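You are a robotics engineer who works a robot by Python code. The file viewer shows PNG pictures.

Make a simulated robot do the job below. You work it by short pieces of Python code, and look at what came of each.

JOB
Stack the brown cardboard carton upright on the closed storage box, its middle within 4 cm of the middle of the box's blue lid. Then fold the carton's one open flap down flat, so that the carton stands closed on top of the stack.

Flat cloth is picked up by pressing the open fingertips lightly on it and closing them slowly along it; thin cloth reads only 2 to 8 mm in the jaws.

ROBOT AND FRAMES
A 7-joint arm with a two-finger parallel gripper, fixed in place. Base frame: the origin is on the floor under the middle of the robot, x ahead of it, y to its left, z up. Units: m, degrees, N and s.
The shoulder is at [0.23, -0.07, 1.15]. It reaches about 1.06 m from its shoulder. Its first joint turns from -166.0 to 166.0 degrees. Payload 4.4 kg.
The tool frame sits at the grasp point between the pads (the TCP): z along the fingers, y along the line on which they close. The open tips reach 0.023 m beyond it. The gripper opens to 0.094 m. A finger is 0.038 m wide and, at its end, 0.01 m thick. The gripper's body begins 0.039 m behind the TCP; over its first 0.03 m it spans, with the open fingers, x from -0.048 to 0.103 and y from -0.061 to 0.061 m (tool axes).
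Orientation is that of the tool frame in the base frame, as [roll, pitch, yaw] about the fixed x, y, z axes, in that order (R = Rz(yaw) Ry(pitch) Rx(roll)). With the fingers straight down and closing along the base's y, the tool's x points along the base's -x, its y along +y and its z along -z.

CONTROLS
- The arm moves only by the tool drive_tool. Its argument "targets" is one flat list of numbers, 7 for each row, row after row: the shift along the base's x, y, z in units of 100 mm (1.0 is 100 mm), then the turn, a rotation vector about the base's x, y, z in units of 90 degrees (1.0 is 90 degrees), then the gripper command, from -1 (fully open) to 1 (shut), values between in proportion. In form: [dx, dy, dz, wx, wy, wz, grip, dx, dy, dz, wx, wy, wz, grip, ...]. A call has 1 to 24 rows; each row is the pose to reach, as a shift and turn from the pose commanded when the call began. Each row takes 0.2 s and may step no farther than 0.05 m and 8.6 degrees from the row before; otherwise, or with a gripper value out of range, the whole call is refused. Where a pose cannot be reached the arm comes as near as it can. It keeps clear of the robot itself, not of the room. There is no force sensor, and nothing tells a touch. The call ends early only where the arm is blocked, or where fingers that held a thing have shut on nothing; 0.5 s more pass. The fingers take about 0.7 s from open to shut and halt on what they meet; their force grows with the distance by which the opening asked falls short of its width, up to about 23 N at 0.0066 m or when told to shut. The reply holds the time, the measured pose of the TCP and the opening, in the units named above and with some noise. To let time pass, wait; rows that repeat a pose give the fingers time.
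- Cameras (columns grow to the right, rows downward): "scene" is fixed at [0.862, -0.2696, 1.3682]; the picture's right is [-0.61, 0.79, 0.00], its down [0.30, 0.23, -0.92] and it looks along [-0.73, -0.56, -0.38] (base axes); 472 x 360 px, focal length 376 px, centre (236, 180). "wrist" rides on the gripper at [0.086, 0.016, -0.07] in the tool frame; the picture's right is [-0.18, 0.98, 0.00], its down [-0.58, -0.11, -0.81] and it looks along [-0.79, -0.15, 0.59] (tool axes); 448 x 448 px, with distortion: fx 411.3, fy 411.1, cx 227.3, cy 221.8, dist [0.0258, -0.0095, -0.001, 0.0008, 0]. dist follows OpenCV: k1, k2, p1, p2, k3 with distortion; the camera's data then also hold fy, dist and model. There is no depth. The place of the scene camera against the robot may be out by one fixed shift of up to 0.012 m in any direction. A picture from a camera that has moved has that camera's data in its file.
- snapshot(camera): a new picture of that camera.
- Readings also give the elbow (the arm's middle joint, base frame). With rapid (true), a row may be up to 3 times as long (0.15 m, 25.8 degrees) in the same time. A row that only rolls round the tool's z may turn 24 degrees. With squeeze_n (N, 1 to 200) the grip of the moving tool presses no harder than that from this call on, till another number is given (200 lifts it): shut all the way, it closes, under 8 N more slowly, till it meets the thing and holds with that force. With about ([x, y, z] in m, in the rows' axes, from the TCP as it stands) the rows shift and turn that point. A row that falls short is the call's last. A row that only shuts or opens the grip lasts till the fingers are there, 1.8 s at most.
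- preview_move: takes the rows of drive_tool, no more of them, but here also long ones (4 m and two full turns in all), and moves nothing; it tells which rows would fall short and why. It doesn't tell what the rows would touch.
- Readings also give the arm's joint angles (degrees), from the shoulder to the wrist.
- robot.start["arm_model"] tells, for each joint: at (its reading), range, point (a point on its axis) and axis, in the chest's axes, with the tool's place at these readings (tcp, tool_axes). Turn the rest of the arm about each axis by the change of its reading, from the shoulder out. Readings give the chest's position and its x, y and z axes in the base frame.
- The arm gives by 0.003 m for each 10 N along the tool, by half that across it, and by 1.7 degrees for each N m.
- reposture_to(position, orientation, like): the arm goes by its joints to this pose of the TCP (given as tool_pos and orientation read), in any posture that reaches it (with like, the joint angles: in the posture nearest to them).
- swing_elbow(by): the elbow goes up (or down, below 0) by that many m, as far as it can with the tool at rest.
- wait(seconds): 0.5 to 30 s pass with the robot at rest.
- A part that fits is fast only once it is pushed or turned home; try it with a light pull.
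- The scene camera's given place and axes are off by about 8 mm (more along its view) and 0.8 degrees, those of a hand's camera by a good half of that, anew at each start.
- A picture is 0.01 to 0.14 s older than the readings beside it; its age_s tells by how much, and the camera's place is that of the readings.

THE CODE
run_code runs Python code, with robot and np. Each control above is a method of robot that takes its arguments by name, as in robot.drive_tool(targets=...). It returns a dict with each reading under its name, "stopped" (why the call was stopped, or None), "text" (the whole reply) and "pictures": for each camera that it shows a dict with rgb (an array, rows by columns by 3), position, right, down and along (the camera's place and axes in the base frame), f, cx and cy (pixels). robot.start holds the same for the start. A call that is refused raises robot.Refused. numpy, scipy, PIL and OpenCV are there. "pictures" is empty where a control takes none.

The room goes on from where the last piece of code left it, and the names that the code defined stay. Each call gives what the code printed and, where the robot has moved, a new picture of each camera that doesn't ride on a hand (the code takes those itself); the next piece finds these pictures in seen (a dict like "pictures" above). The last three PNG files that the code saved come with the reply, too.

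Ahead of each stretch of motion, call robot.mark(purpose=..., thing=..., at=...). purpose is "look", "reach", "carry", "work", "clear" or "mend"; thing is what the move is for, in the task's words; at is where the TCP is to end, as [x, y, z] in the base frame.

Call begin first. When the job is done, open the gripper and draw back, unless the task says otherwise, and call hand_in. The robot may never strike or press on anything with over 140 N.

Request:
begin()

```text
The code runs in /workdir/runs/start0.
t: 0.0
tool_pos: [-0.166, -0.5727, 1.2455]
orientation: [-179.9, 0.0, -180.0]
opening: 0.094
joint angles: [125.9, 26.2, -3.5, 87.5, 1.7, 66.3, -129.7]
elbow: [0.0867, -0.267, 1.5492]
chest position: [0.2295, -0.0012, 1.149]
chest axes: [[1.0, -0.0002, -0.0004], [0.0002, 1.0, 0.001], [0.0004, -0.001, 1.0]]
at 0 s; pictures: scene
```

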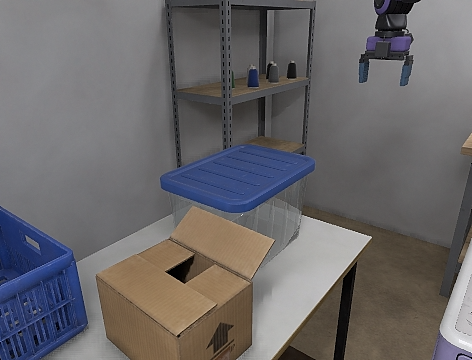

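```python
from PIL import Image
import cv2
print({k:(v if k!='pictures' else None) for k,v in robot.start.items()})
s=robot.snapshot(camera="scene"); w=robot.snapshot(camera="wrist")
S0=s['pictures']['scene']; W0=w['pictures']['wrist']
print({k:v for k,v in S0.items() if k!='rgb'});print({k:v for k,v in W0.items() if k!='rgb'})
Image.fromarray(S0['rgb']).resize((1416,1080),Image.LANCZOS).save('s0.png')
Image.fromarray(W0['rgb']).resize((896,896),Image.LANCZOS).save('w0.png')
```

```text
{'stopped': None, 'text': 't: 0.0\ntool_pos: [-0.166, -0.5727, 1.2455]\norientation: [-179.9, 0.0, -180.0]\nopening: 0.094\njoint angles: [125.9, 26.2, -3.5, 87.5, 1.7, 66.3, -129.7]\nelbow: [0.0867, -0.267, 1.5492]\nchest position: [0.2295, -0.0012, 1.149]\nchest axes: [[1.0, -0.0002, -0.0004], [0.0002, 1.0, 0.001], [0.0004, -0.001, 1.0]]', 't': 0.0, 'tool_pos': [-0.166, -0.5727, 1.2455], 'orientation': [-179.9, 0.0, -180.0], 'opening': 0.094, 'joint angles': [125.9, 26.2, -3.5, 87.5, 1.7, 66.3, -129.7], 'elbow': [0.0867, -0.267, 1.5492], 'chest position': [0.2295, -0.0012, 1.149], 'chest axes': [[1.0, -0.0002, -0.0004], [0.0002, 1.0, 0.001], [0.0004, -0.001, 1.0]], 'pictures': None, 'arm_model': {'at': [125.89, 26.24, -3.47, 87.45, 1.67, 66.3, -129.67], 'range': [[-164.0, 164.0], [-84.0, 118.0], [-147.0, 147.0], [2.0, 147.0], [-164.0, 164.0], [-115.0, 115.0], [-172.0, 172.0]], 'point': [[-0.0004, -0.069, -0.1595], [-0.0004, -0.0688, 0.0005], [-0.0368, -0.1188, 0.126], [-0.1455, -0.2643, 0.4005], [-0.2327, -0.3714, 0.3858], [-0.3972, -0.5697, 0.2731], [-0.3972, -0.5699, 0.2031]], 'axis': [[0.0004, -0.001, -1.0], [0.8101, -0.5863, 0.0009], [-0.2596, -0.3573, 0.8972], [0.7768, -0.6293, -0.0258], [-0.5848, -0.7054, -0.4005], [0.7696, -0.6385, 0.0009], [-0.0003, -0.0017, -1.0]], 'slides': [False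, False, False, False, False, False, False], 'tcp': [-0.3972, -0.5701, 0.0961], 'tool_axes': [[-1.0, 0.0002, 0.0003], [0.0002, 1.0, -0.0017], [-0.0003, -0.0017, -1.0]]}}
{'position': array([ 0.862 , -0.2696,  1.3682]), 'right': array([-0.6089,  0.7932,  0.    ]), 'down': array([ 0.3041,  0.2335, -0.9236]), 'along': array([-0.7326, -0.5624, -0.3834]), 'f': 375.8, 'cx': 236.0, 'cy': 180.0, 'age_s': 0.082}
{'position': array([-0.2526, -0.5571,  1.3143]), 'right': array([ 1.854e-01,  9.826e-01, -9.000e-04]), 'down': array([ 0.5816, -0.1089,  0.8061]), 'along': array([ 0.792 , -0.1499, -0.5917]), 'f': 411.3, 'cx': 227.3, 'cy': 221.8, 'fy': 411.1, 'dist': array([ 0.0258, -0.0095, -0.001 ,  0.0008,  0.    ]), 'model': 'radial', 'age_s': 0.092}
at 0 s; pictures: s0.png, w0.png
```

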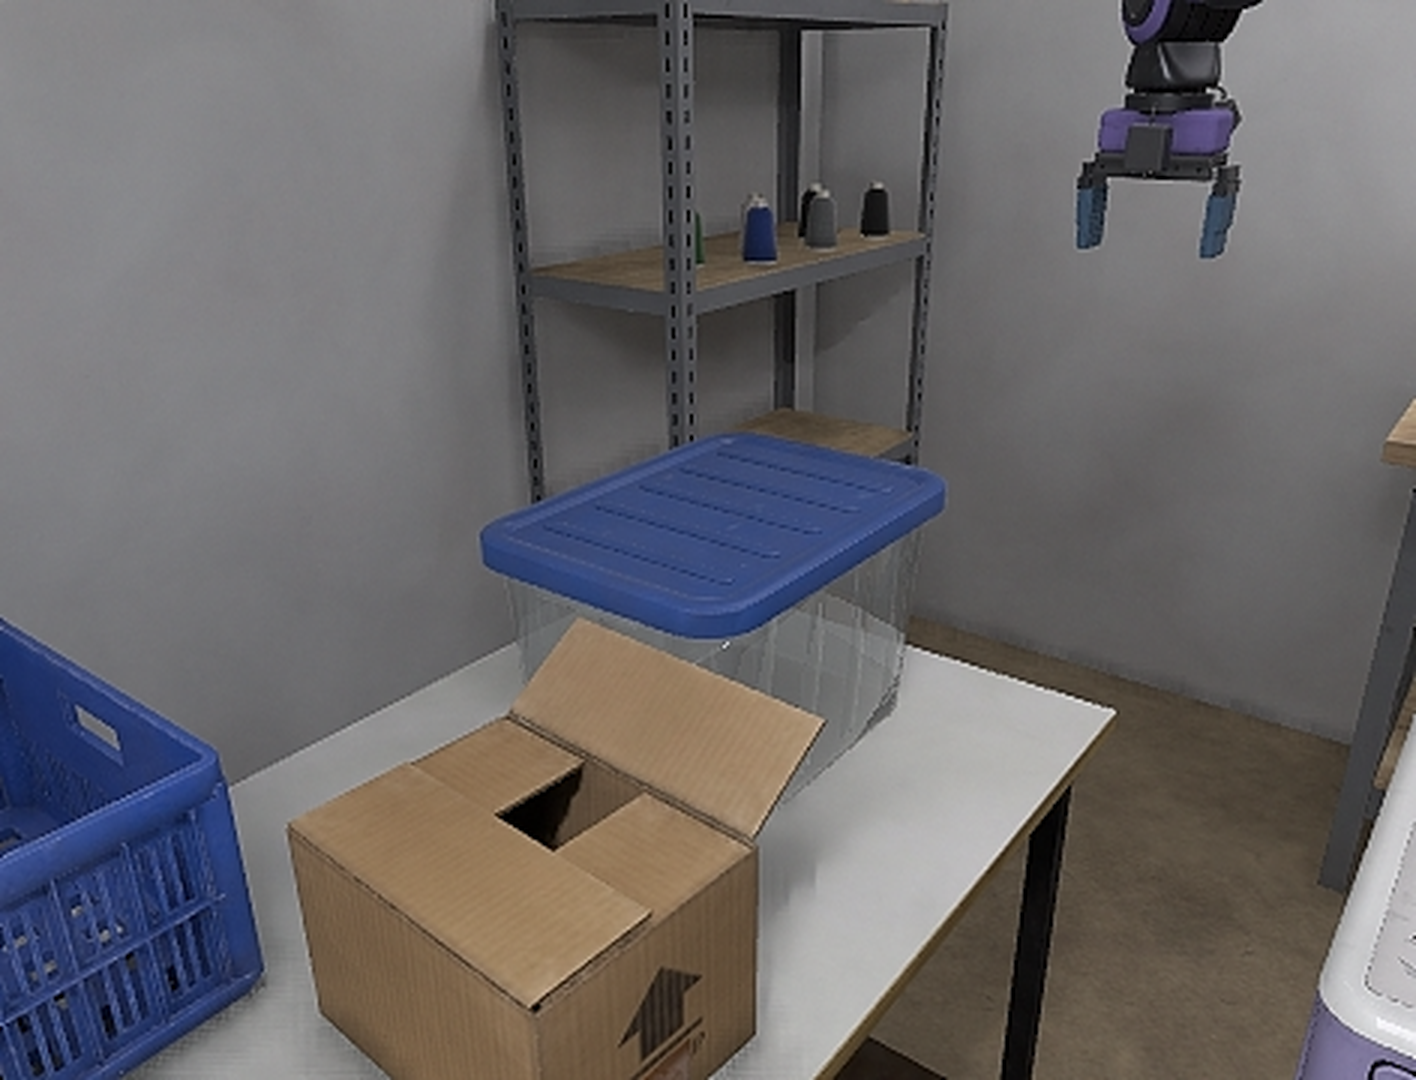

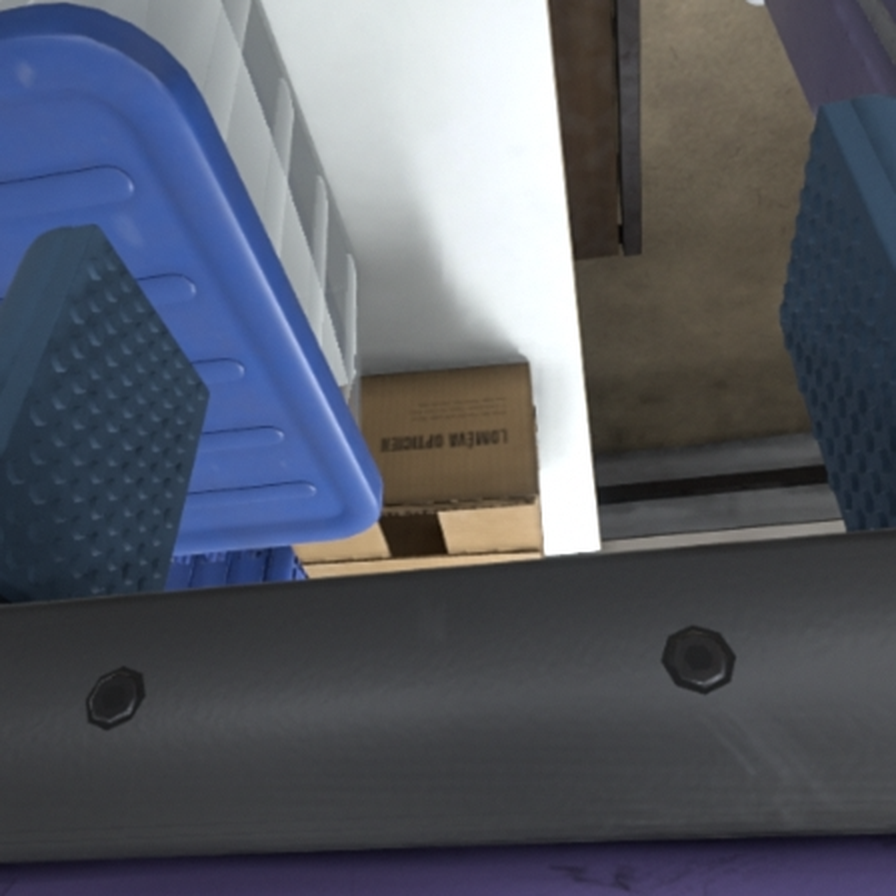

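```python
def crop(P,x0,y0,x1,y1,k,name,grid=10):
    from PIL import ImageDraw
    im=Image.fromarray(P['rgb']).crop((x0,y0,x1,y1)).resize(((x1-x0)*k,(y1-y0)*k),Image.BICUBIC)
    d=ImageDraw.Draw(im)
    for x in range((x0//grid+1)*grid,x1,grid):
        X=(x-x0+.5)*k; d.line([(X,0),(X,8)],fill='yellow'); d.text((X-8,9),str(x),fill='yellow')
    for y in range((y0//grid+1)*grid,y1,grid):
        Y=(y-y0+.5)*k; d.line([(0,Y),(8,Y)],fill='yellow'); d.text((10,Y-5),str(y),fill='yellow')
    im.save(name); return im
def avg(cam,n=6):
    ps=[robot.snapshot(camera=cam)['pictures'][cam] for i in range(n)]
    P=dict(ps[-1]); P['rgb']=np.mean([p['rgb'].astype(float) for p in ps],0).round().astype(np.uint8); return P
S0=avg('scene');W0=avg('wrist')
crop(S0,85,195,285,360,6,'a.png'); crop(S0,150,135,330,275,7,'b.png'); crop(W0,135,165,315,300,7,'c.png')
```

```text
at 0 s; pictures: a.png, b.png, c.png
```

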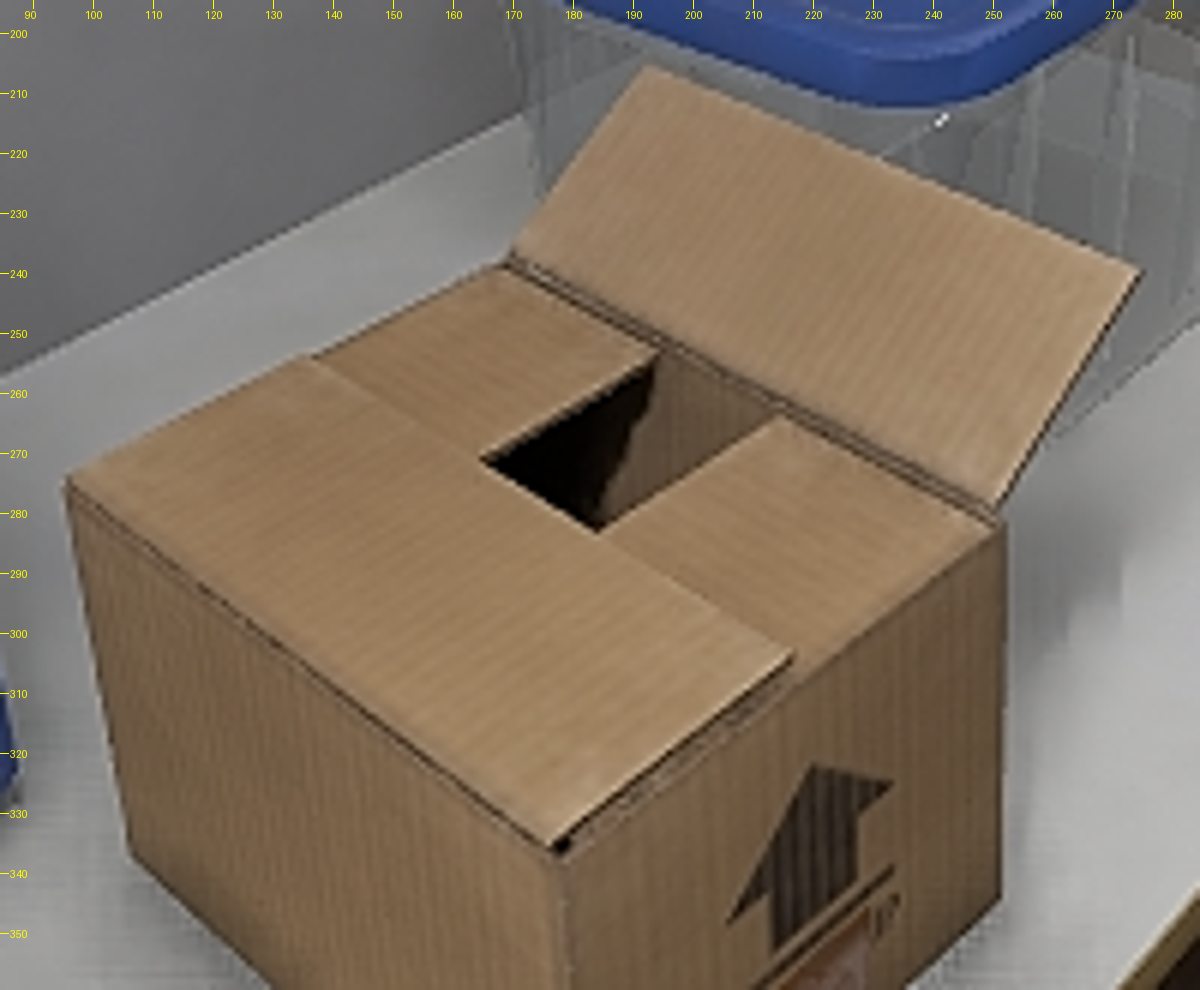

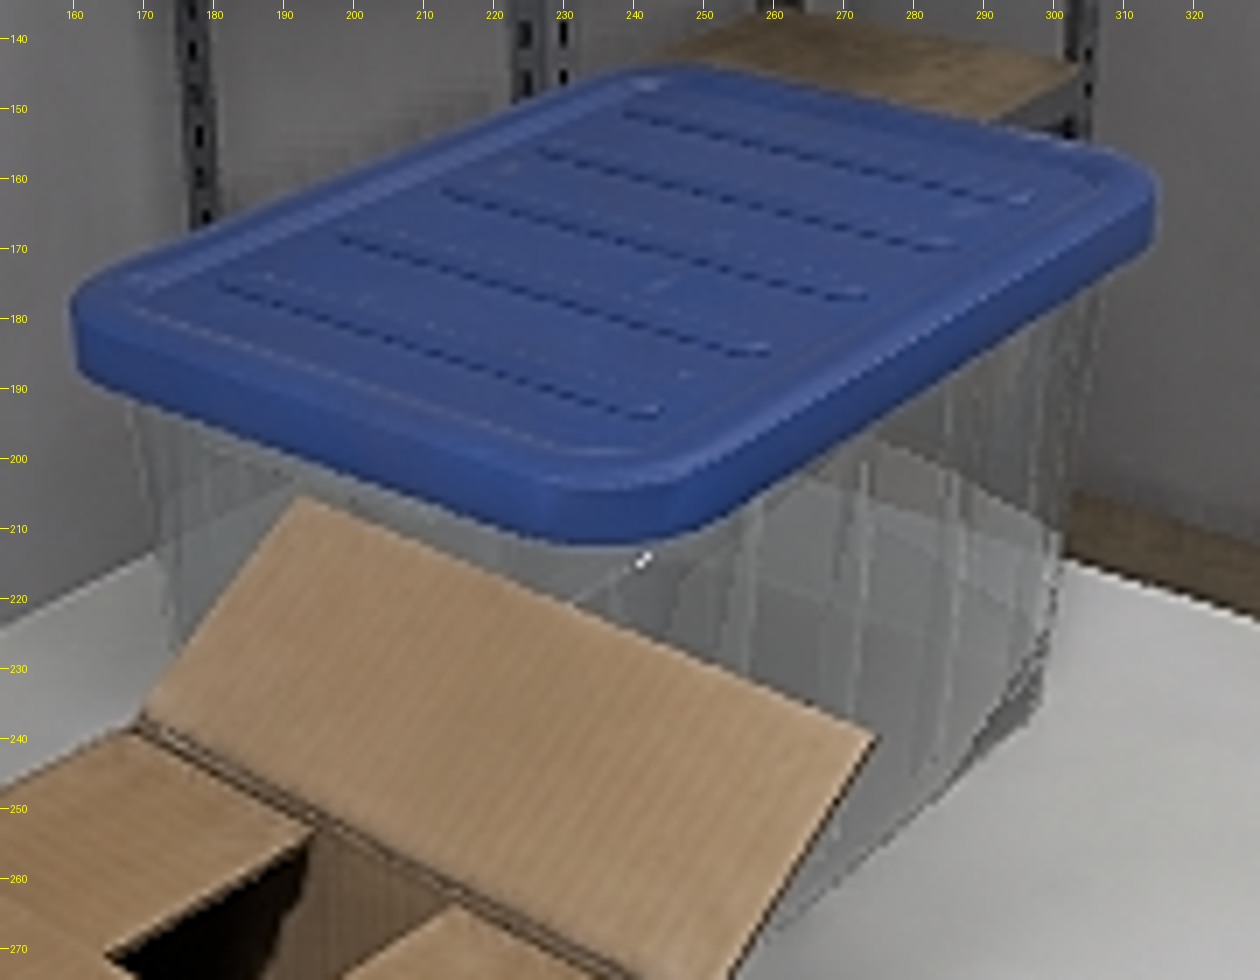

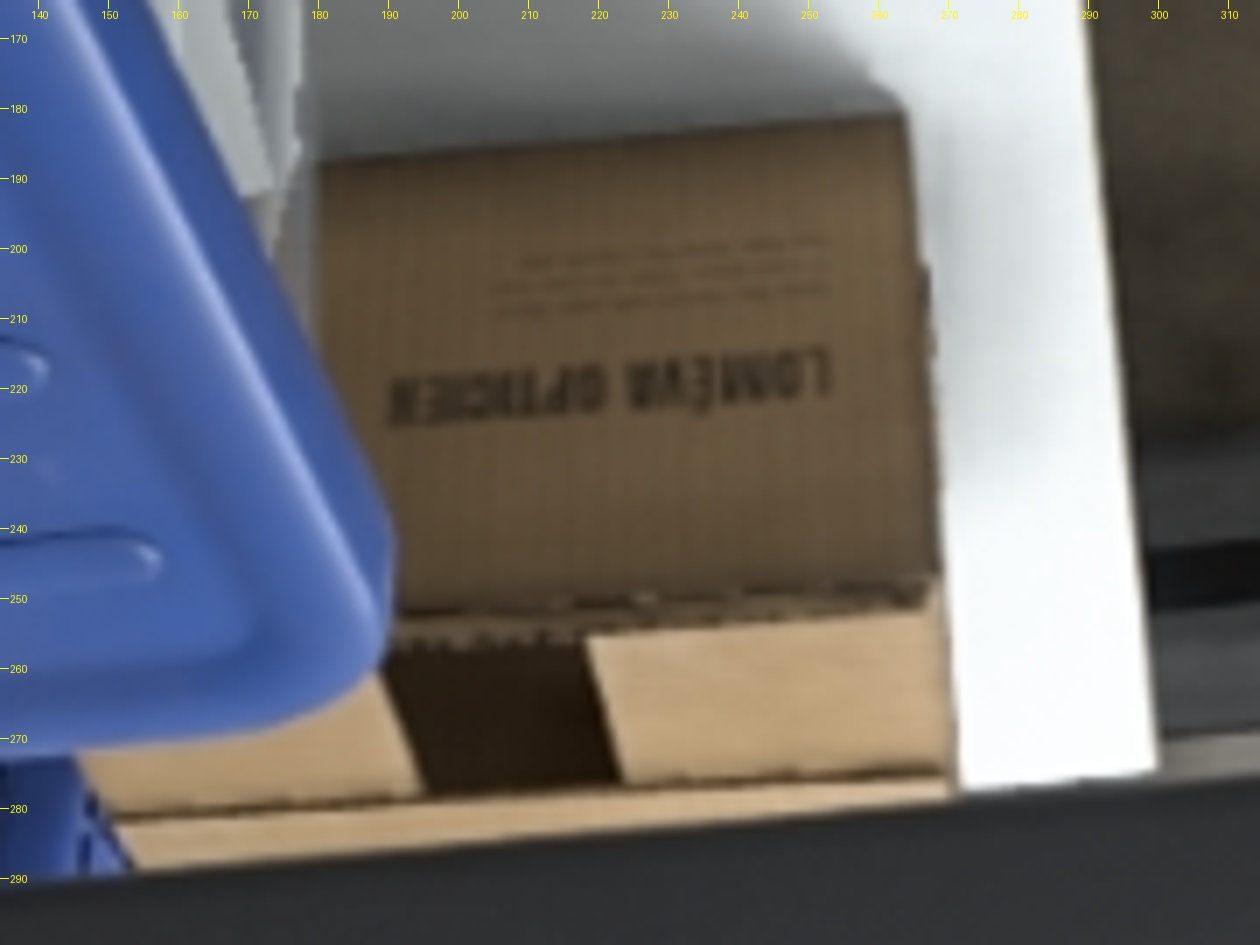

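```python
np.set_printoptions(precision=4,suppress=True)
def ray(P,u,v):
    if 'dist' in P:
        K=np.array([[P['f'],0,P['cx']],[0,P['fy'],P['cy']],[0,0,1.]])
        x,y=cv2.undistortPoints(np.array([[[u,v]]],float),K,np.array(P['dist'],float))[0,0]
    else: x,y=(u+.5-P['cx'])/P['f'],(v+.5-P['cy'])/P['f']
    d=x*np.array(P['right'])+y*np.array(P['down'])+np.array(P['along']); return np.array(P['position']),d/np.linalg.norm(d)
def proj(P,X):
    X=np.atleast_2d(X)-P['position']; c=np.stack([X@P['right'],X@P['down'],X@P['along']],1)
    if 'dist' in P:
        K=np.array([[P['f'],0,P['cx']],[0,P['fy'],P['cy']],[0,0,1.]])
        return cv2.projectPoints(c,np.zeros(3),np.zeros(3),K,np.array(P['dist'],float))[0][:,0]
    return np.stack([c[:,0]/c[:,2]*P['f']+P['cx']-.5,c[:,1]/c[:,2]*P['f']+P['cy']-.5],1)
def tri(*obs):
    A=np.zeros((3,3));b=np.zeros(3);rs=[ray(*o) for o in obs]
    for o,d in rs:
        M=np.eye(3)-np.outer(d,d);A+=M;b+=M@o
    X=np.linalg.solve(A,b); return X,[round(float(np.linalg.norm(np.cross(X-o,d))),4) for o,d in rs]
def onz(P,u,v,z):
    o,d=ray(P,u,v); return o+d*(z-o[2])/d[2]
print('botC',tri((S0,251.3,344),(W0,263.8,180.6)))
print('F',tri((S0,274.3,239.3),(W0,266.7,250)))
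print('holeR',tri((S0,184,283),(W0,223.5,277)))
print('holeL',tri((S0,164.5,271),(W0,195,278.5)))
print('midR',tri((S0,216.5,303.2),(W0,270,275.5)))
print('midL',tri((S0,136,253.5),(W0,151,282.5)))
print('C',tri((S0,251.5,281),(W0,269,247)))
for a,b in zip([(244,193),(259.3,184.3),(273.3,176.3),(286,169.3),(297,162.8)],[(157,244.5),(141.5,217),(122,184),(97.5,144),(66.5,91)]):
    print('rib',tri((S0,*a),(W0,*b)))
crop(W0,0,0,200,300,4,'c.png')
```

```text
botC (array([ 0.374 , -0.6015,  0.7532]), [0.0012, 0.0012])
F (array([ 0.299 , -0.6007,  0.9677]), [0.003, 0.003])
holeR (array([ 0.4615, -0.6997,  0.9165]), [0.0003, 0.0003])
holeL (array([ 0.4578, -0.7574,  0.916 ]), [0.0004, 0.0004])
midR (array([ 0.4698, -0.6098,  0.9195]), [0.0024, 0.0024])
midL (array([ 0.4544, -0.8487,  0.9179]), [0.0003, 0.0003])
C (array([ 0.376 , -0.6016,  0.9129]), [0.0025, 0.0025])
rib (array([ 0.2078, -0.7458,  0.9971]), [0.0008, 0.0008])
rib (array([ 0.143 , -0.7454,  0.997 ]), [0.0015, 0.0015])
rib (array([ 0.0779, -0.7452,  0.9975]), [0.0017, 0.0017])
rib (array([ 0.0137, -0.7451,  0.9981]), [0.0012, 0.0012])
rib (array([-0.0508, -0.7458,  0.9976]), [0.0021, 0.0021])
at 0 s; pictures: c.png
```

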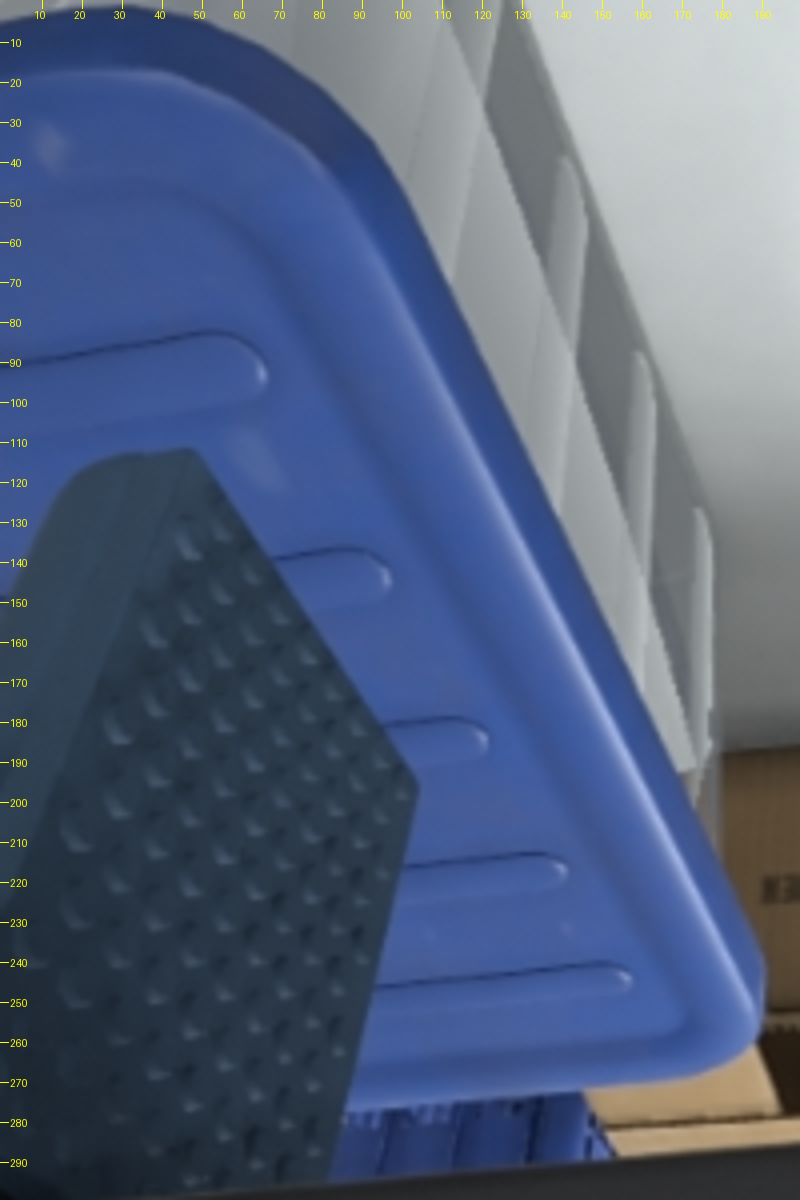

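```python
for n,uv,z in [('A',(95.5,274.5),.918),('B',(177.5,335.5),.916),('C',(251.5,281),.913),('D',(168.5,238),.913),('h1',(194.5,253),.914),('h2',(214.5,264),.914),('E',(192.5,205.2),.9677),('F',(274.3,239.3),.9677),('botA',(106.3,337),.753),('botC',(251.3,344),.753),
 ('rib1L',(179.5,174),.997),('rib1R',(244,193),.997),('rib3L',(211.5,160.7),.997),('rib3R',(273.3,176.3),.997),('rib5L',(238,149.7),.997),('rib5R',(297,162.8),.997),
 ('lid',(159.5,177.5),1.0),('lid',(238,204),1.0),('lid',(315,162),1.0),('lid',(247,143.7),1.0),('crate bot',(87,327),.753),('tablecorner',(371.5,237),.753),('table',(272,359),.753),('tableb',(85,257),.753)]:
    print(n,onz(S0,*uv,z))
for z in [.9,.92,.95,.98]: print('crate top',onz(S0,72,250,z),onz(S0,0,206,z))
# top-down rectification
def rect(P,z,x0,x1,y0,y1,res=.001):
    xs=np.arange(x0,x1,res);ys=np.arange(y1,y0,-res)
    X,Y=np.meshgrid(xs,ys);uv=proj(P,np.stack([X.ravel(),Y.ravel(),np.full(X.size,z)],1)).astype(np.float32)
    im=cv2.remap(P['rgb'],uv[:,0].reshape(X.shape),uv[:,1].reshape(X.shape),cv2.INTER_CUBIC)
    for x in np.arange(np.ceil(x0/.05)*.05,x1,.05):
        c=int(round((x-x0)/res));cv2.line(im,(c,0),(c,10),(255,255,0));cv2.putText(im,'%.2f'%x,(c-15,22),0,.4,(255,255,0))
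    for y in np.arange(np.ceil(y0/.05)*.05,y1,.05):
        r=int(round((y1-y)/res));cv2.line(im,(0,r),(10,r),(255,255,0));cv2.putText(im,'%.2f'%y,(12,r+4),0,.4,(255,255,0))
    return im
Image.fromarray(rect(S0,1.0,-.2,.35,-1.1,-.6,.0005)).save('a.png')
Image.fromarray(rect(S0,.916,.25,.65,-.95,-.55,.0005)).save('b.png')
Image.fromarray(rect(W0,1.0,-.2,.35,-1.1,-.6,.0005)).save('c.png')
```

```text
A [ 0.549  -0.8526  0.918 ]
B [ 0.5598 -0.6163  0.916 ]
C [ 0.3755 -0.6045  0.913 ]
D [ 0.364  -0.8459  0.913 ]
h1 [ 0.3735 -0.7554  0.914 ]
h2 [ 0.3777 -0.6955  0.914 ]
E [ 0.2861 -0.8411  0.9677]
F [ 0.2979 -0.6044  0.9677]
botA [ 0.546  -0.8583  0.753 ]
botC [ 0.3738 -0.603   0.753 ]
rib1L [ 0.2134 -0.9561  0.997 ]
rib1R [ 0.2067 -0.7473  0.997 ]
rib3L [ 0.0816 -0.9573  0.997 ]
rib3R [ 0.0748 -0.7486  0.997 ]
rib5L [-0.0485 -0.9585  0.997 ]
rib5R [-0.055  -0.7499  0.997 ]
lid [ 0.2675 -0.974   1.    ]
lid [ 0.267  -0.7194  1.    ]
lid [-0.0851 -0.7082  1.    ]
lid [-0.1104 -0.968   1.    ]
crate bot [ 0.5547 -0.9164  0.753 ]
tablecorner [-0.2007 -0.5505  0.753 ]
table [ 0.3797 -0.5485  0.753 ]
tableb [ 0.4053 -1.1614  0.753 ]
crate top [ 0.5166 -0.996   0.9   ] [ 0.518  -1.3583  0.9   ]
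crate top [ 0.5314 -0.965   0.92  ] [ 0.5327 -1.3118  0.92  ]
crate top [ 0.5535 -0.9185  0.95  ] [ 0.5547 -1.2421  0.95  ]
crate top [ 0.5756 -0.8719  0.98  ] [ 0.5767 -1.1723  0.98  ]
at 0 s; pictures: a.png, b.png, c.png
```

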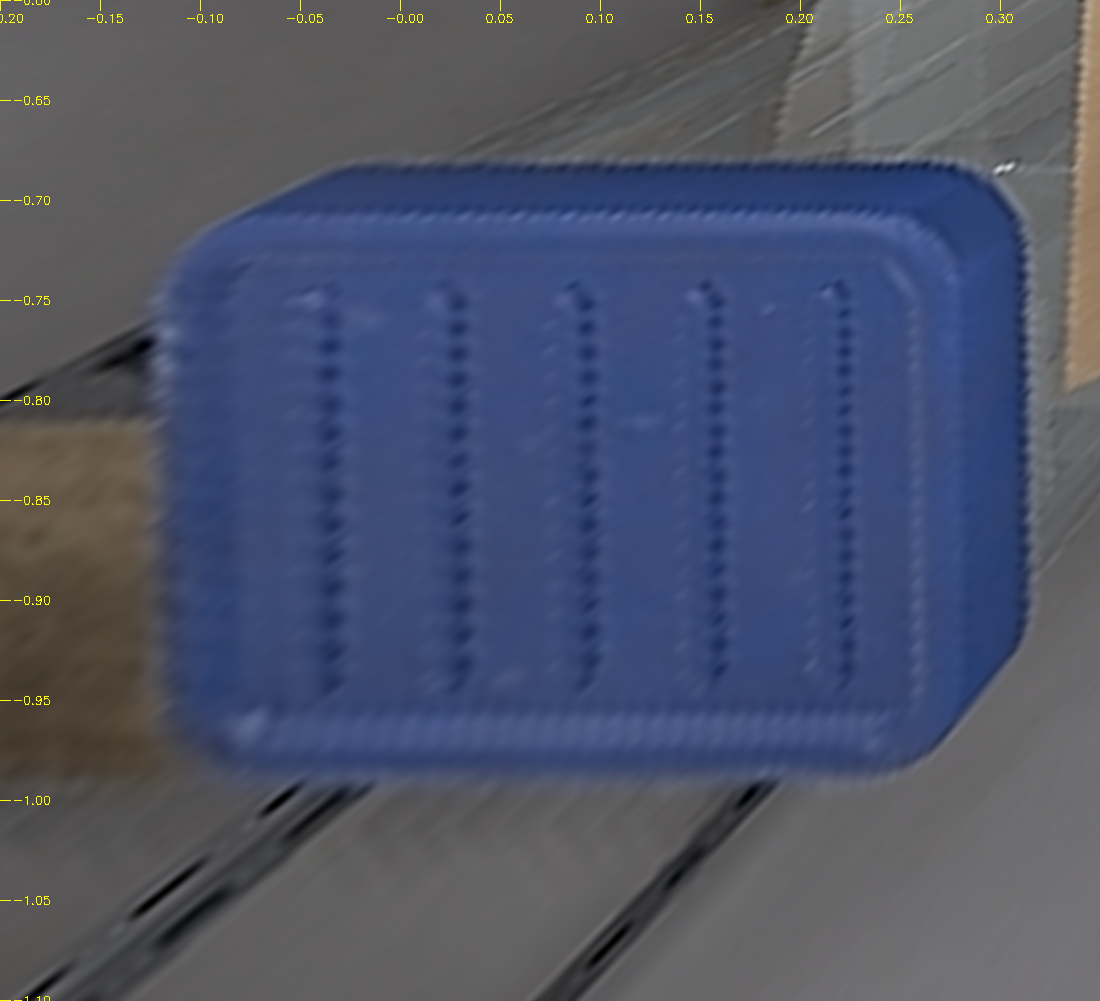

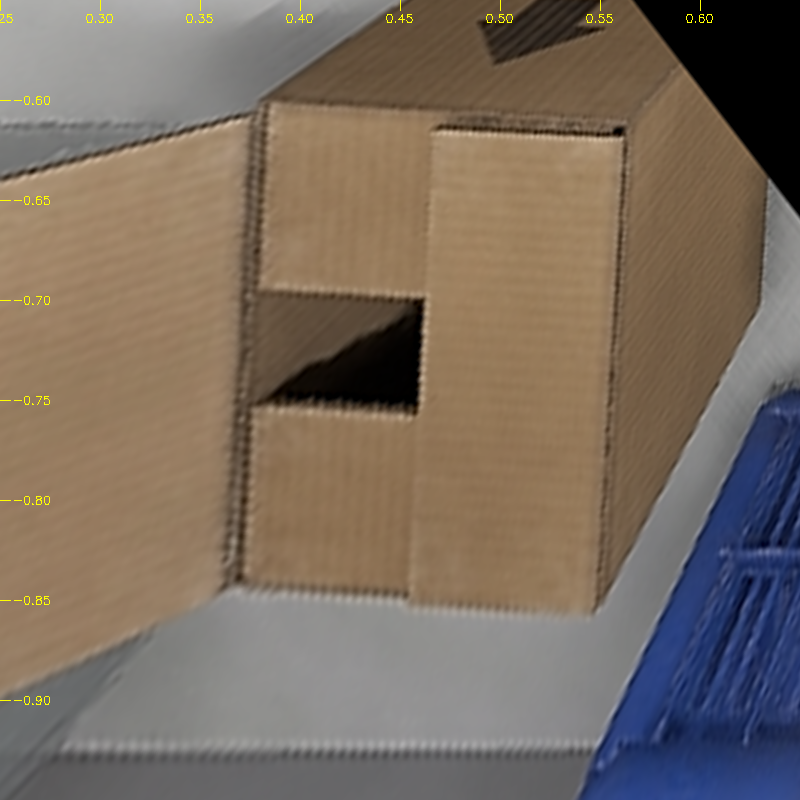

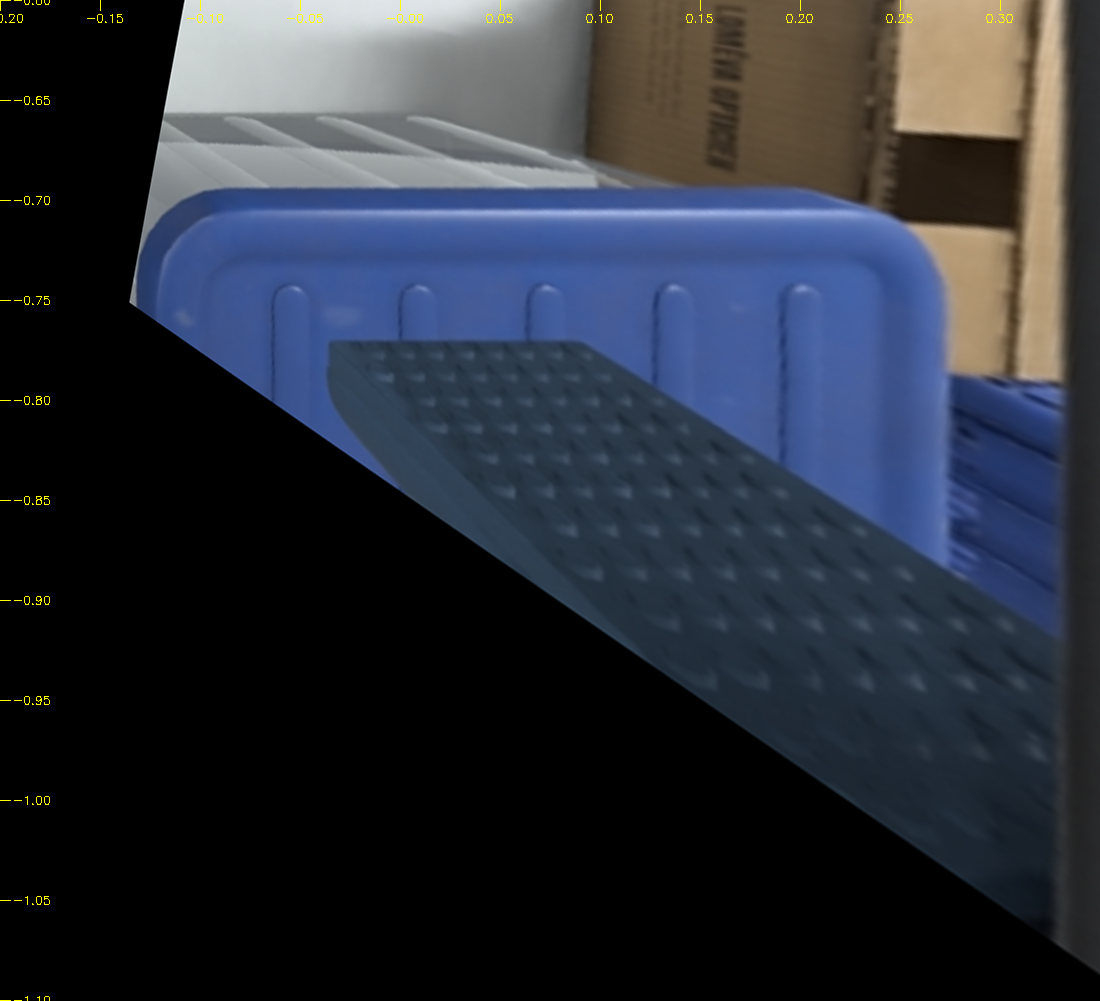

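```python
from scipy.spatial.transform import Rotation as Rot, Slerp
Z=np.array([0,0,1.])
cmd={'p':np.array(robot.start['tool_pos']),'R':Rot.from_euler('xyz',robot.start['orientation'],degrees=True),'g':-1.}
def rows_of(poses):
    out=[]
    for p,R,g in poses:
        out+=list((np.array(p)-cmd['p'])*10)+list((R*cmd['R'].inv()).as_rotvec(degrees=True)/90)+[g]
    return [float(x) for x in out]
def steps(poses):
    pp=[(cmd['p'],cmd['R'],0)]+list(poses)
    return len(poses),max(np.linalg.norm(a[0]-b[0]) for a,b in zip(pp,pp[1:])),max(np.degrees((a[1]*b[1].inv()).magnitude()) for a,b in zip(pp,pp[1:]))
def go(poses,**k):
    r=robot.drive_tool(targets=rows_of(poses),**k)
    cmd['p'],cmd['R'],cmd['g']=np.array(poses[-1][0]),poses[-1][1],poses[-1][2]
    print(r['text']); print('stopped',r['stopped'],'cmd',cmd['p'],cmd['R'].as_euler('xyz',degrees=True)); return r
def ease(n,a=.25):
    t=np.linspace(0,1,1001);v=np.clip(np.minimum(t,1-t)/a,0,1);s=np.cumsum(v);s/=s[-1]
    return np.interp(np.arange(1,n+1)/n,t,s)
def line(p,R,g,n):
    sl=Slerp([0,1],Rot.concatenate([cmd['R'],R]))
    return [(cmd['p']+(p-cmd['p'])*s,sl(s),cmd['g']+(g-cmd['g'])*s) for s in ease(n)]
def axes(yaw):
    c,s=np.cos(np.radians(yaw)),np.sin(np.radians(yaw)); return np.array([c,s,0]),np.array([-s,c,0])
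def flap_pose(H,yaw,el,d,along=0):
    # el: elevation of the tool axis above the outward horizontal; d: TCP's distance from hinge
    ex,ey=axes(yaw);u=-ex*np.cos(np.radians(el))+Z*np.sin(np.radians(el))
    return H+u*d+ey*along,Rot.from_matrix(np.stack([ey,np.cross(-u,ey),-u],1))
H0=np.array([.3695,-.724,.916]);yaw0=-2.9
seq=[flap_pose(H0,yaw0,60,.15,.07),flap_pose(H0,yaw0,58,.075,.06),flap_pose(H0,yaw0,80,.069),flap_pose(np.array([.52,-.73,1.0]),yaw0,90,.069),flap_pose(np.array([.48,-.75,1.28]),-20,80,.069),
 flap_pose(np.array([.078,-.94,1.28]),-90,60,.069),flap_pose(np.array([.078,-.754,1.16]),-90,80,.069),flap_pose(np.array([.078,-.754,1.16]),-90,120,.069)]
print(robot.preview_move(targets=rows_of([(p,R,-1) for p,R in seq]))['text'])
crop(S0,345,0,430,95,10,'a.png')
```

```text
would fall short: row 6, 7, 8 (row 6: joint 7 at its end (1 is at the shoulder); short by 0.1 m and 69.0 degrees; another posture of the arm reaches the last pose)
at 0 s; pictures: scene, a.png
```

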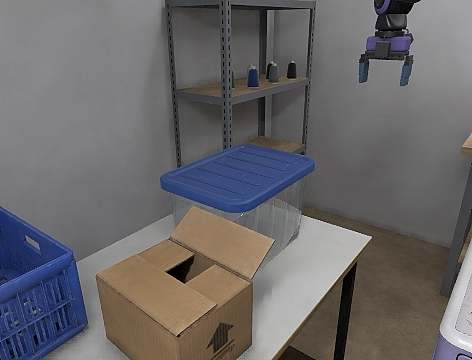

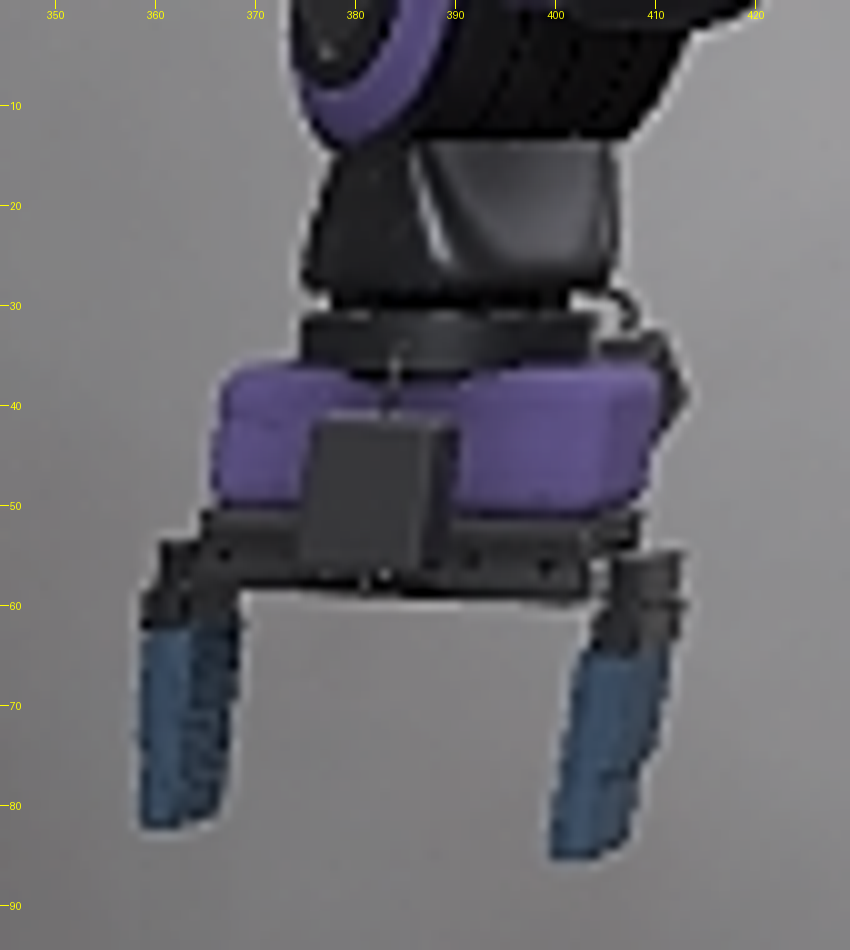

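```python
def rows_of(poses):
    out=[];prev=np.zeros(3)
    for p,R,g in poses:
        v=(R*cmd['R'].inv()).as_rotvec(degrees=True);n=np.linalg.norm(v)
        if n>1:
            v2=v*(n-360)/n
            if np.linalg.norm(v2-prev)<np.linalg.norm(v-prev): v=v2
        prev=v
        out+=list((np.array(p)-cmd['p'])*10)+list(v/90)+[g]
    return [float(x) for x in out]
print(np.array(rows_of([(p,R,-1) for p,R in seq])).reshape(-1,7))
print(robot.preview_move(targets=rows_of([(p,R,-1) for p,R in seq]))['text'])
AM=robot.start['arm_model'];CH=np.array(robot.start['chest position'])
def fk(q):
    p=np.array(AM['tcp']);R=Rot.from_matrix(np.array(AM['tool_axes']).T)
    for i in range(6,-1,-1):
        r=Rot.from_rotvec(np.array(AM['axis'][i])*np.radians(q[i]-AM['at'][i]));o=np.array(AM['point'][i]);p=o+r.apply(p-o);R=r*R
    return p+CH,R
from scipy.optimize import least_squares
def ik(p,R,q0):
    def f(q):
        a,B=fk(q);return np.r_[(a-p)*1000,(B*R.inv()).as_rotvec(degrees=True)*3,(q-q0)*.01]
    rg=np.array(AM['range']);s=least_squares(f,q0,bounds=(rg[:,0],rg[:,1]));return s.x,np.linalg.norm(s.fun[:6])
q=np.array(AM['at'])
for p,R in seq:
    q,e=ik(p,R,q);print(q.round(0),round(e,2))
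# fingertip check of the scene camera
print(proj(S0,[cmd['p']+[0,s*.052,-.023] for s in(-1,1)]))
```

```text
[[ 4.6414 -0.776  -1.996   0.2572 -0.2705 -1.0061 -1.    ]
 [ 4.9884 -0.8937 -2.659   0.2742 -0.2884 -1.0025 -1.    ]
 [ 5.2353 -1.5069 -2.6155  0.0865 -0.091  -1.0293 -1.    ]
 [ 6.86   -1.573  -1.765   0.0009 -0.0009 -1.0322 -1.    ]
 [ 6.3474 -1.732   1.0245  0.0754 -0.1077 -1.2186 -1.    ]
 [ 2.44   -3.328   0.9426  0.     -0.5193 -1.9314 -1.    ]
 [ 2.44   -1.6932 -0.1755  0.     -0.1761 -1.9922 -1.    ]
 [ 2.44   -2.158  -0.2574 -0.      0.516  -1.9323 -1.    ]]
every row is in reach
[ 91.  35.  -1. 109.  46.  46. -35.] 0.0
[ 91.  42.   3. 108.  51.  40. -39.] 0.0
[ 70.  47. -17.  95.  33.  43. -14.] 0.0
[ 50.  48. -26.  80.  23.  57.  11.] 0.0
[ 56.  35. -31.  64.  26.  81.  26.] 0.0
[ 86.  47. -40.  49.  41.  64.  63.] 0.0
[ 76.  35. -43.  85.  31.  61.  56.] 0.0
[ 87.  59. -42.  42.  22. 114.  64.] 0.01
[[363.7682  82.2746]
 [404.2896  85.8941]]
at 0 s; pictures: scene
```

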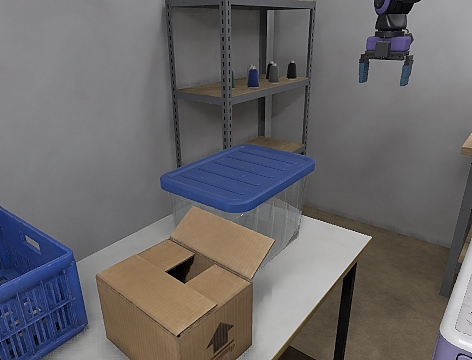

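```python
p,R=flap_pose(H0,yaw0,58,.155,.065)
robot.mark(purpose="reach",thing="the carton's open flap",at=[float(x) for x in p])
P=line(p,R,-1,17);print(steps(P))
r=go(P)
W1=avg('wrist',3);S1=avg('scene',4)
crop(W1,0,0,448,448,2,'a.png',20);crop(S1,85,100,335,360,4,'b.png')
```

```text
(17, np.float64(0.03957579490531392), np.float64(7.613708396684067))
t: 4.7
tool_pos: [0.2903, -0.6532, 1.0482]
orientation: [148.0, 0.0, 87.3]
opening: 0.094
joint angles: [93.1, 34.8, -0.4, 109.0, 46.5, 47.3, -36.4]
elbow: [0.2123, -0.3722, 1.5074]
joints allow a turn about the tool's z of: [220.0, -230.0]
chest position: [0.23, -0.0014, 1.1489]
chest axes: [[1.0, 0.0, -0.0008], [0.0, 1.0, 0.0012], [0.0008, -0.0012, 1.0]]
stopped None cmd [ 0.2908 -0.6549  1.0474] [148.    0.   87.1]
at 5 s; pictures: scene, a.png, b.png
```

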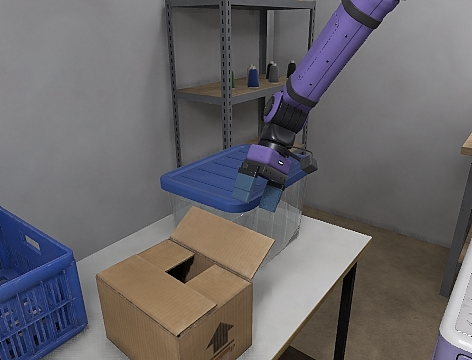

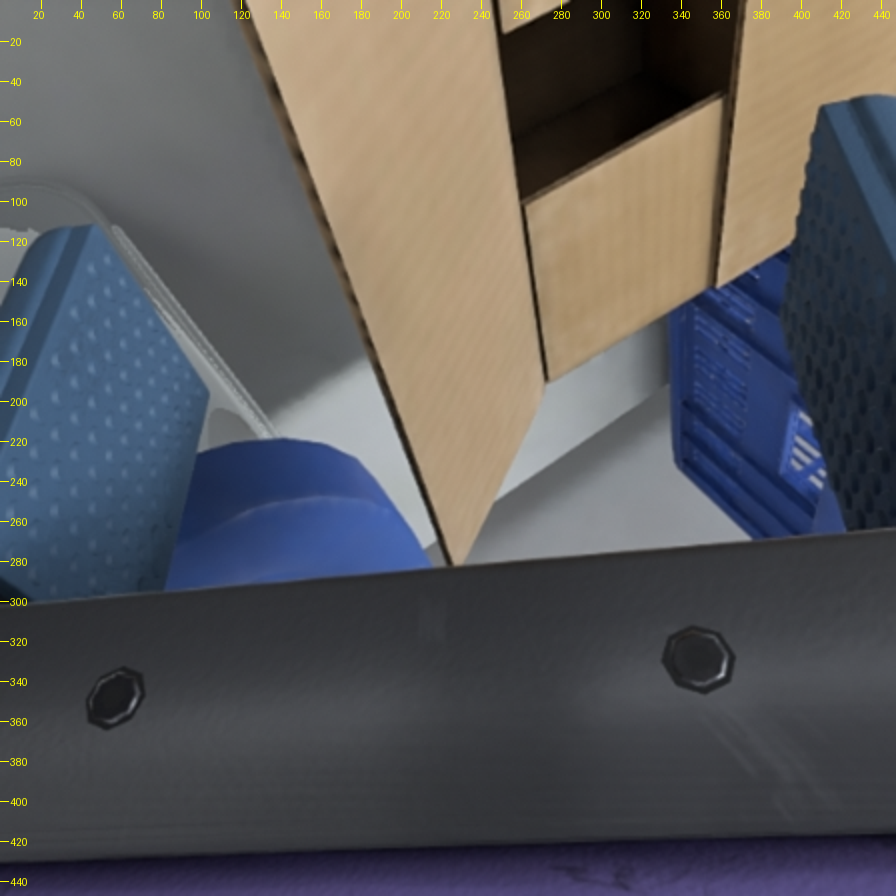

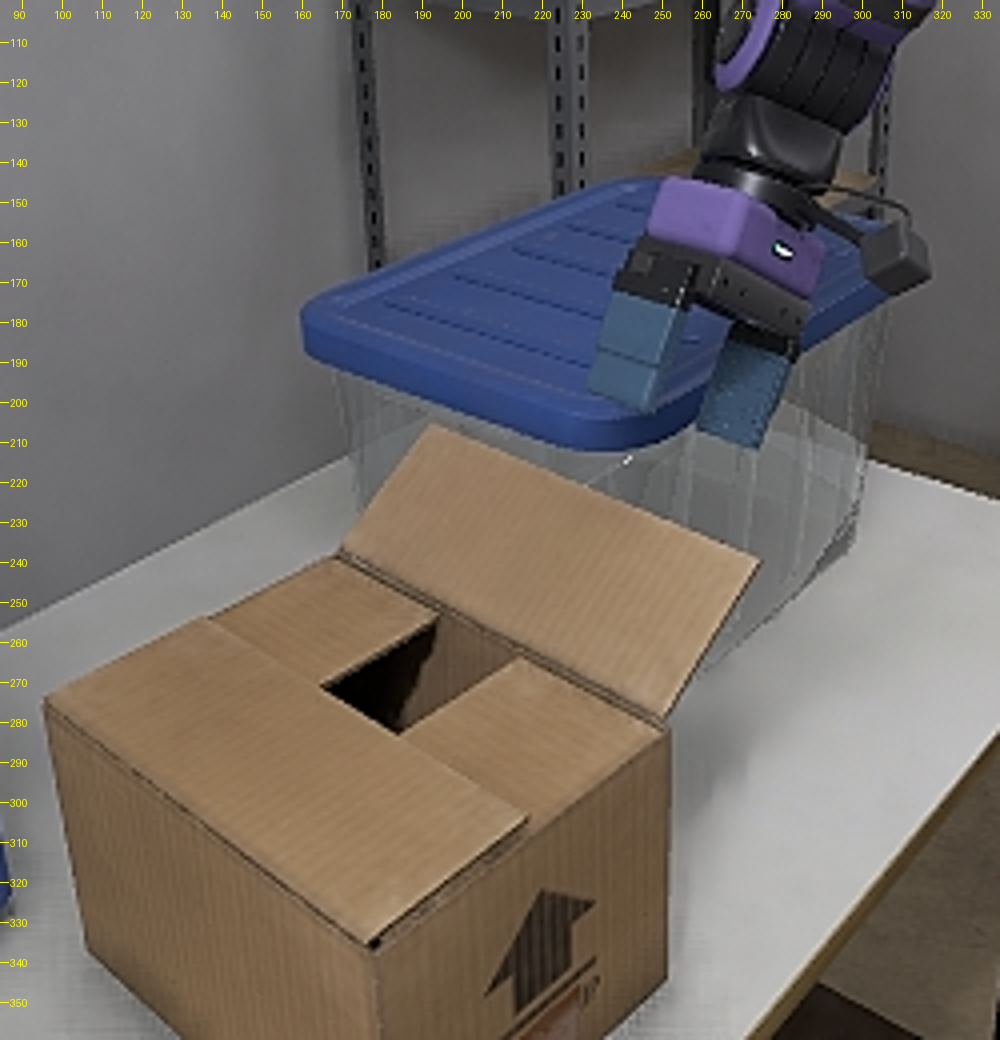

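```python
print('E',tri((S0,192.5,205.2),(W1,227.5,283)))
print('D',tri((S0,169.3,236.3),(W1,272,189.5)))
print('midL',tri((S0,136,253.5),(W0,151,282.5),(W1,358.5,143)))
print('holeL',tri((S0,164.5,271),(W0,195,278.5),(W1,361,47)))
print('h1',tri((S0,194,253),(W1,262.5,102)))
for uv in [(122,0),(170,130),(227.5,283)]: print(onz(W1,*uv,.969))
for uv in [(246,0),(272,189.5)]: print(onz(W1,*uv,.918))
def draw(P,segs,name,k=2):
    im=cv2.resize(P['rgb'],None,fx=k,fy=k,interpolation=cv2.INTER_CUBIC)
    for a,b in segs:
        X=np.linspace(a,b,30);X=X[(X-P['position'])@P['along']>.03]
        if len(X)<2: continue
        uv=(proj(P,X)+.5)*k-.5;uv=uv[(abs(uv)<2500).all(1)]
        cv2.polylines(im,[(uv*16).astype(np.int32)],False,(255,0,0),1,cv2.LINE_AA,4)
    Image.fromarray(im).save(name)
ex,ey=axes(yaw0)
u=-ex*np.cos(np.radians(35))+Z*np.sin(np.radians(35))
segs=[(H0-ey*.12,H0+ey*.12),(H0-ey*.12+u*.094,H0+ey*.12+u*.094),(H0-ey*.12,H0-ey*.12+u*.094),(H0,H0+u*.094),(H0+ex*.092-ey*.12,H0+ex*.092+ey*.12)]
def lidpts(z,c=(.078,-.847),hx=.2,hy=.143,r=.045):
    out=[]
    for sx,sy,a0 in[(1,1,0),(-1,1,90),(-1,-1,180),(1,-1,270)]:
        for a in np.radians(np.linspace(a0,a0+90,7)): out.append([c[0]+sx*(hx-r)+r*np.cos(a),c[1]+sy*(hy-r)+r*np.sin(a),z])
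    return np.array(out+[out[0]])
for z in (1.0,.975):
    L=lidpts(z);segs+=list(zip(L[:-1],L[1:]))
draw(W1,segs,'a.png');draw(S1,segs,'b.png',3)
```

```text
E (array([ 0.2912, -0.8352,  0.9695]), [0.0019, 0.0019])
D (array([ 0.3678, -0.837 ,  0.92  ]), [0.0025, 0.0025])
midL (array([ 0.4567, -0.8476,  0.9188]), [0.0014, 0.0025, 0.0029])
holeL (array([ 0.4595, -0.7561,  0.9163]), [0.001, 0.002, 0.0023])
h1 (array([ 0.3771, -0.7519,  0.9157]), [0.0017, 0.0017])
[ 0.3037 -0.6289  0.969 ]
[ 0.3   -0.686  0.969]
[ 0.2913 -0.8321  0.969 ]
[ 0.3772 -0.68    0.918 ]
[ 0.3678 -0.8354  0.918 ]
at 5 s; pictures: a.png, b.png
```

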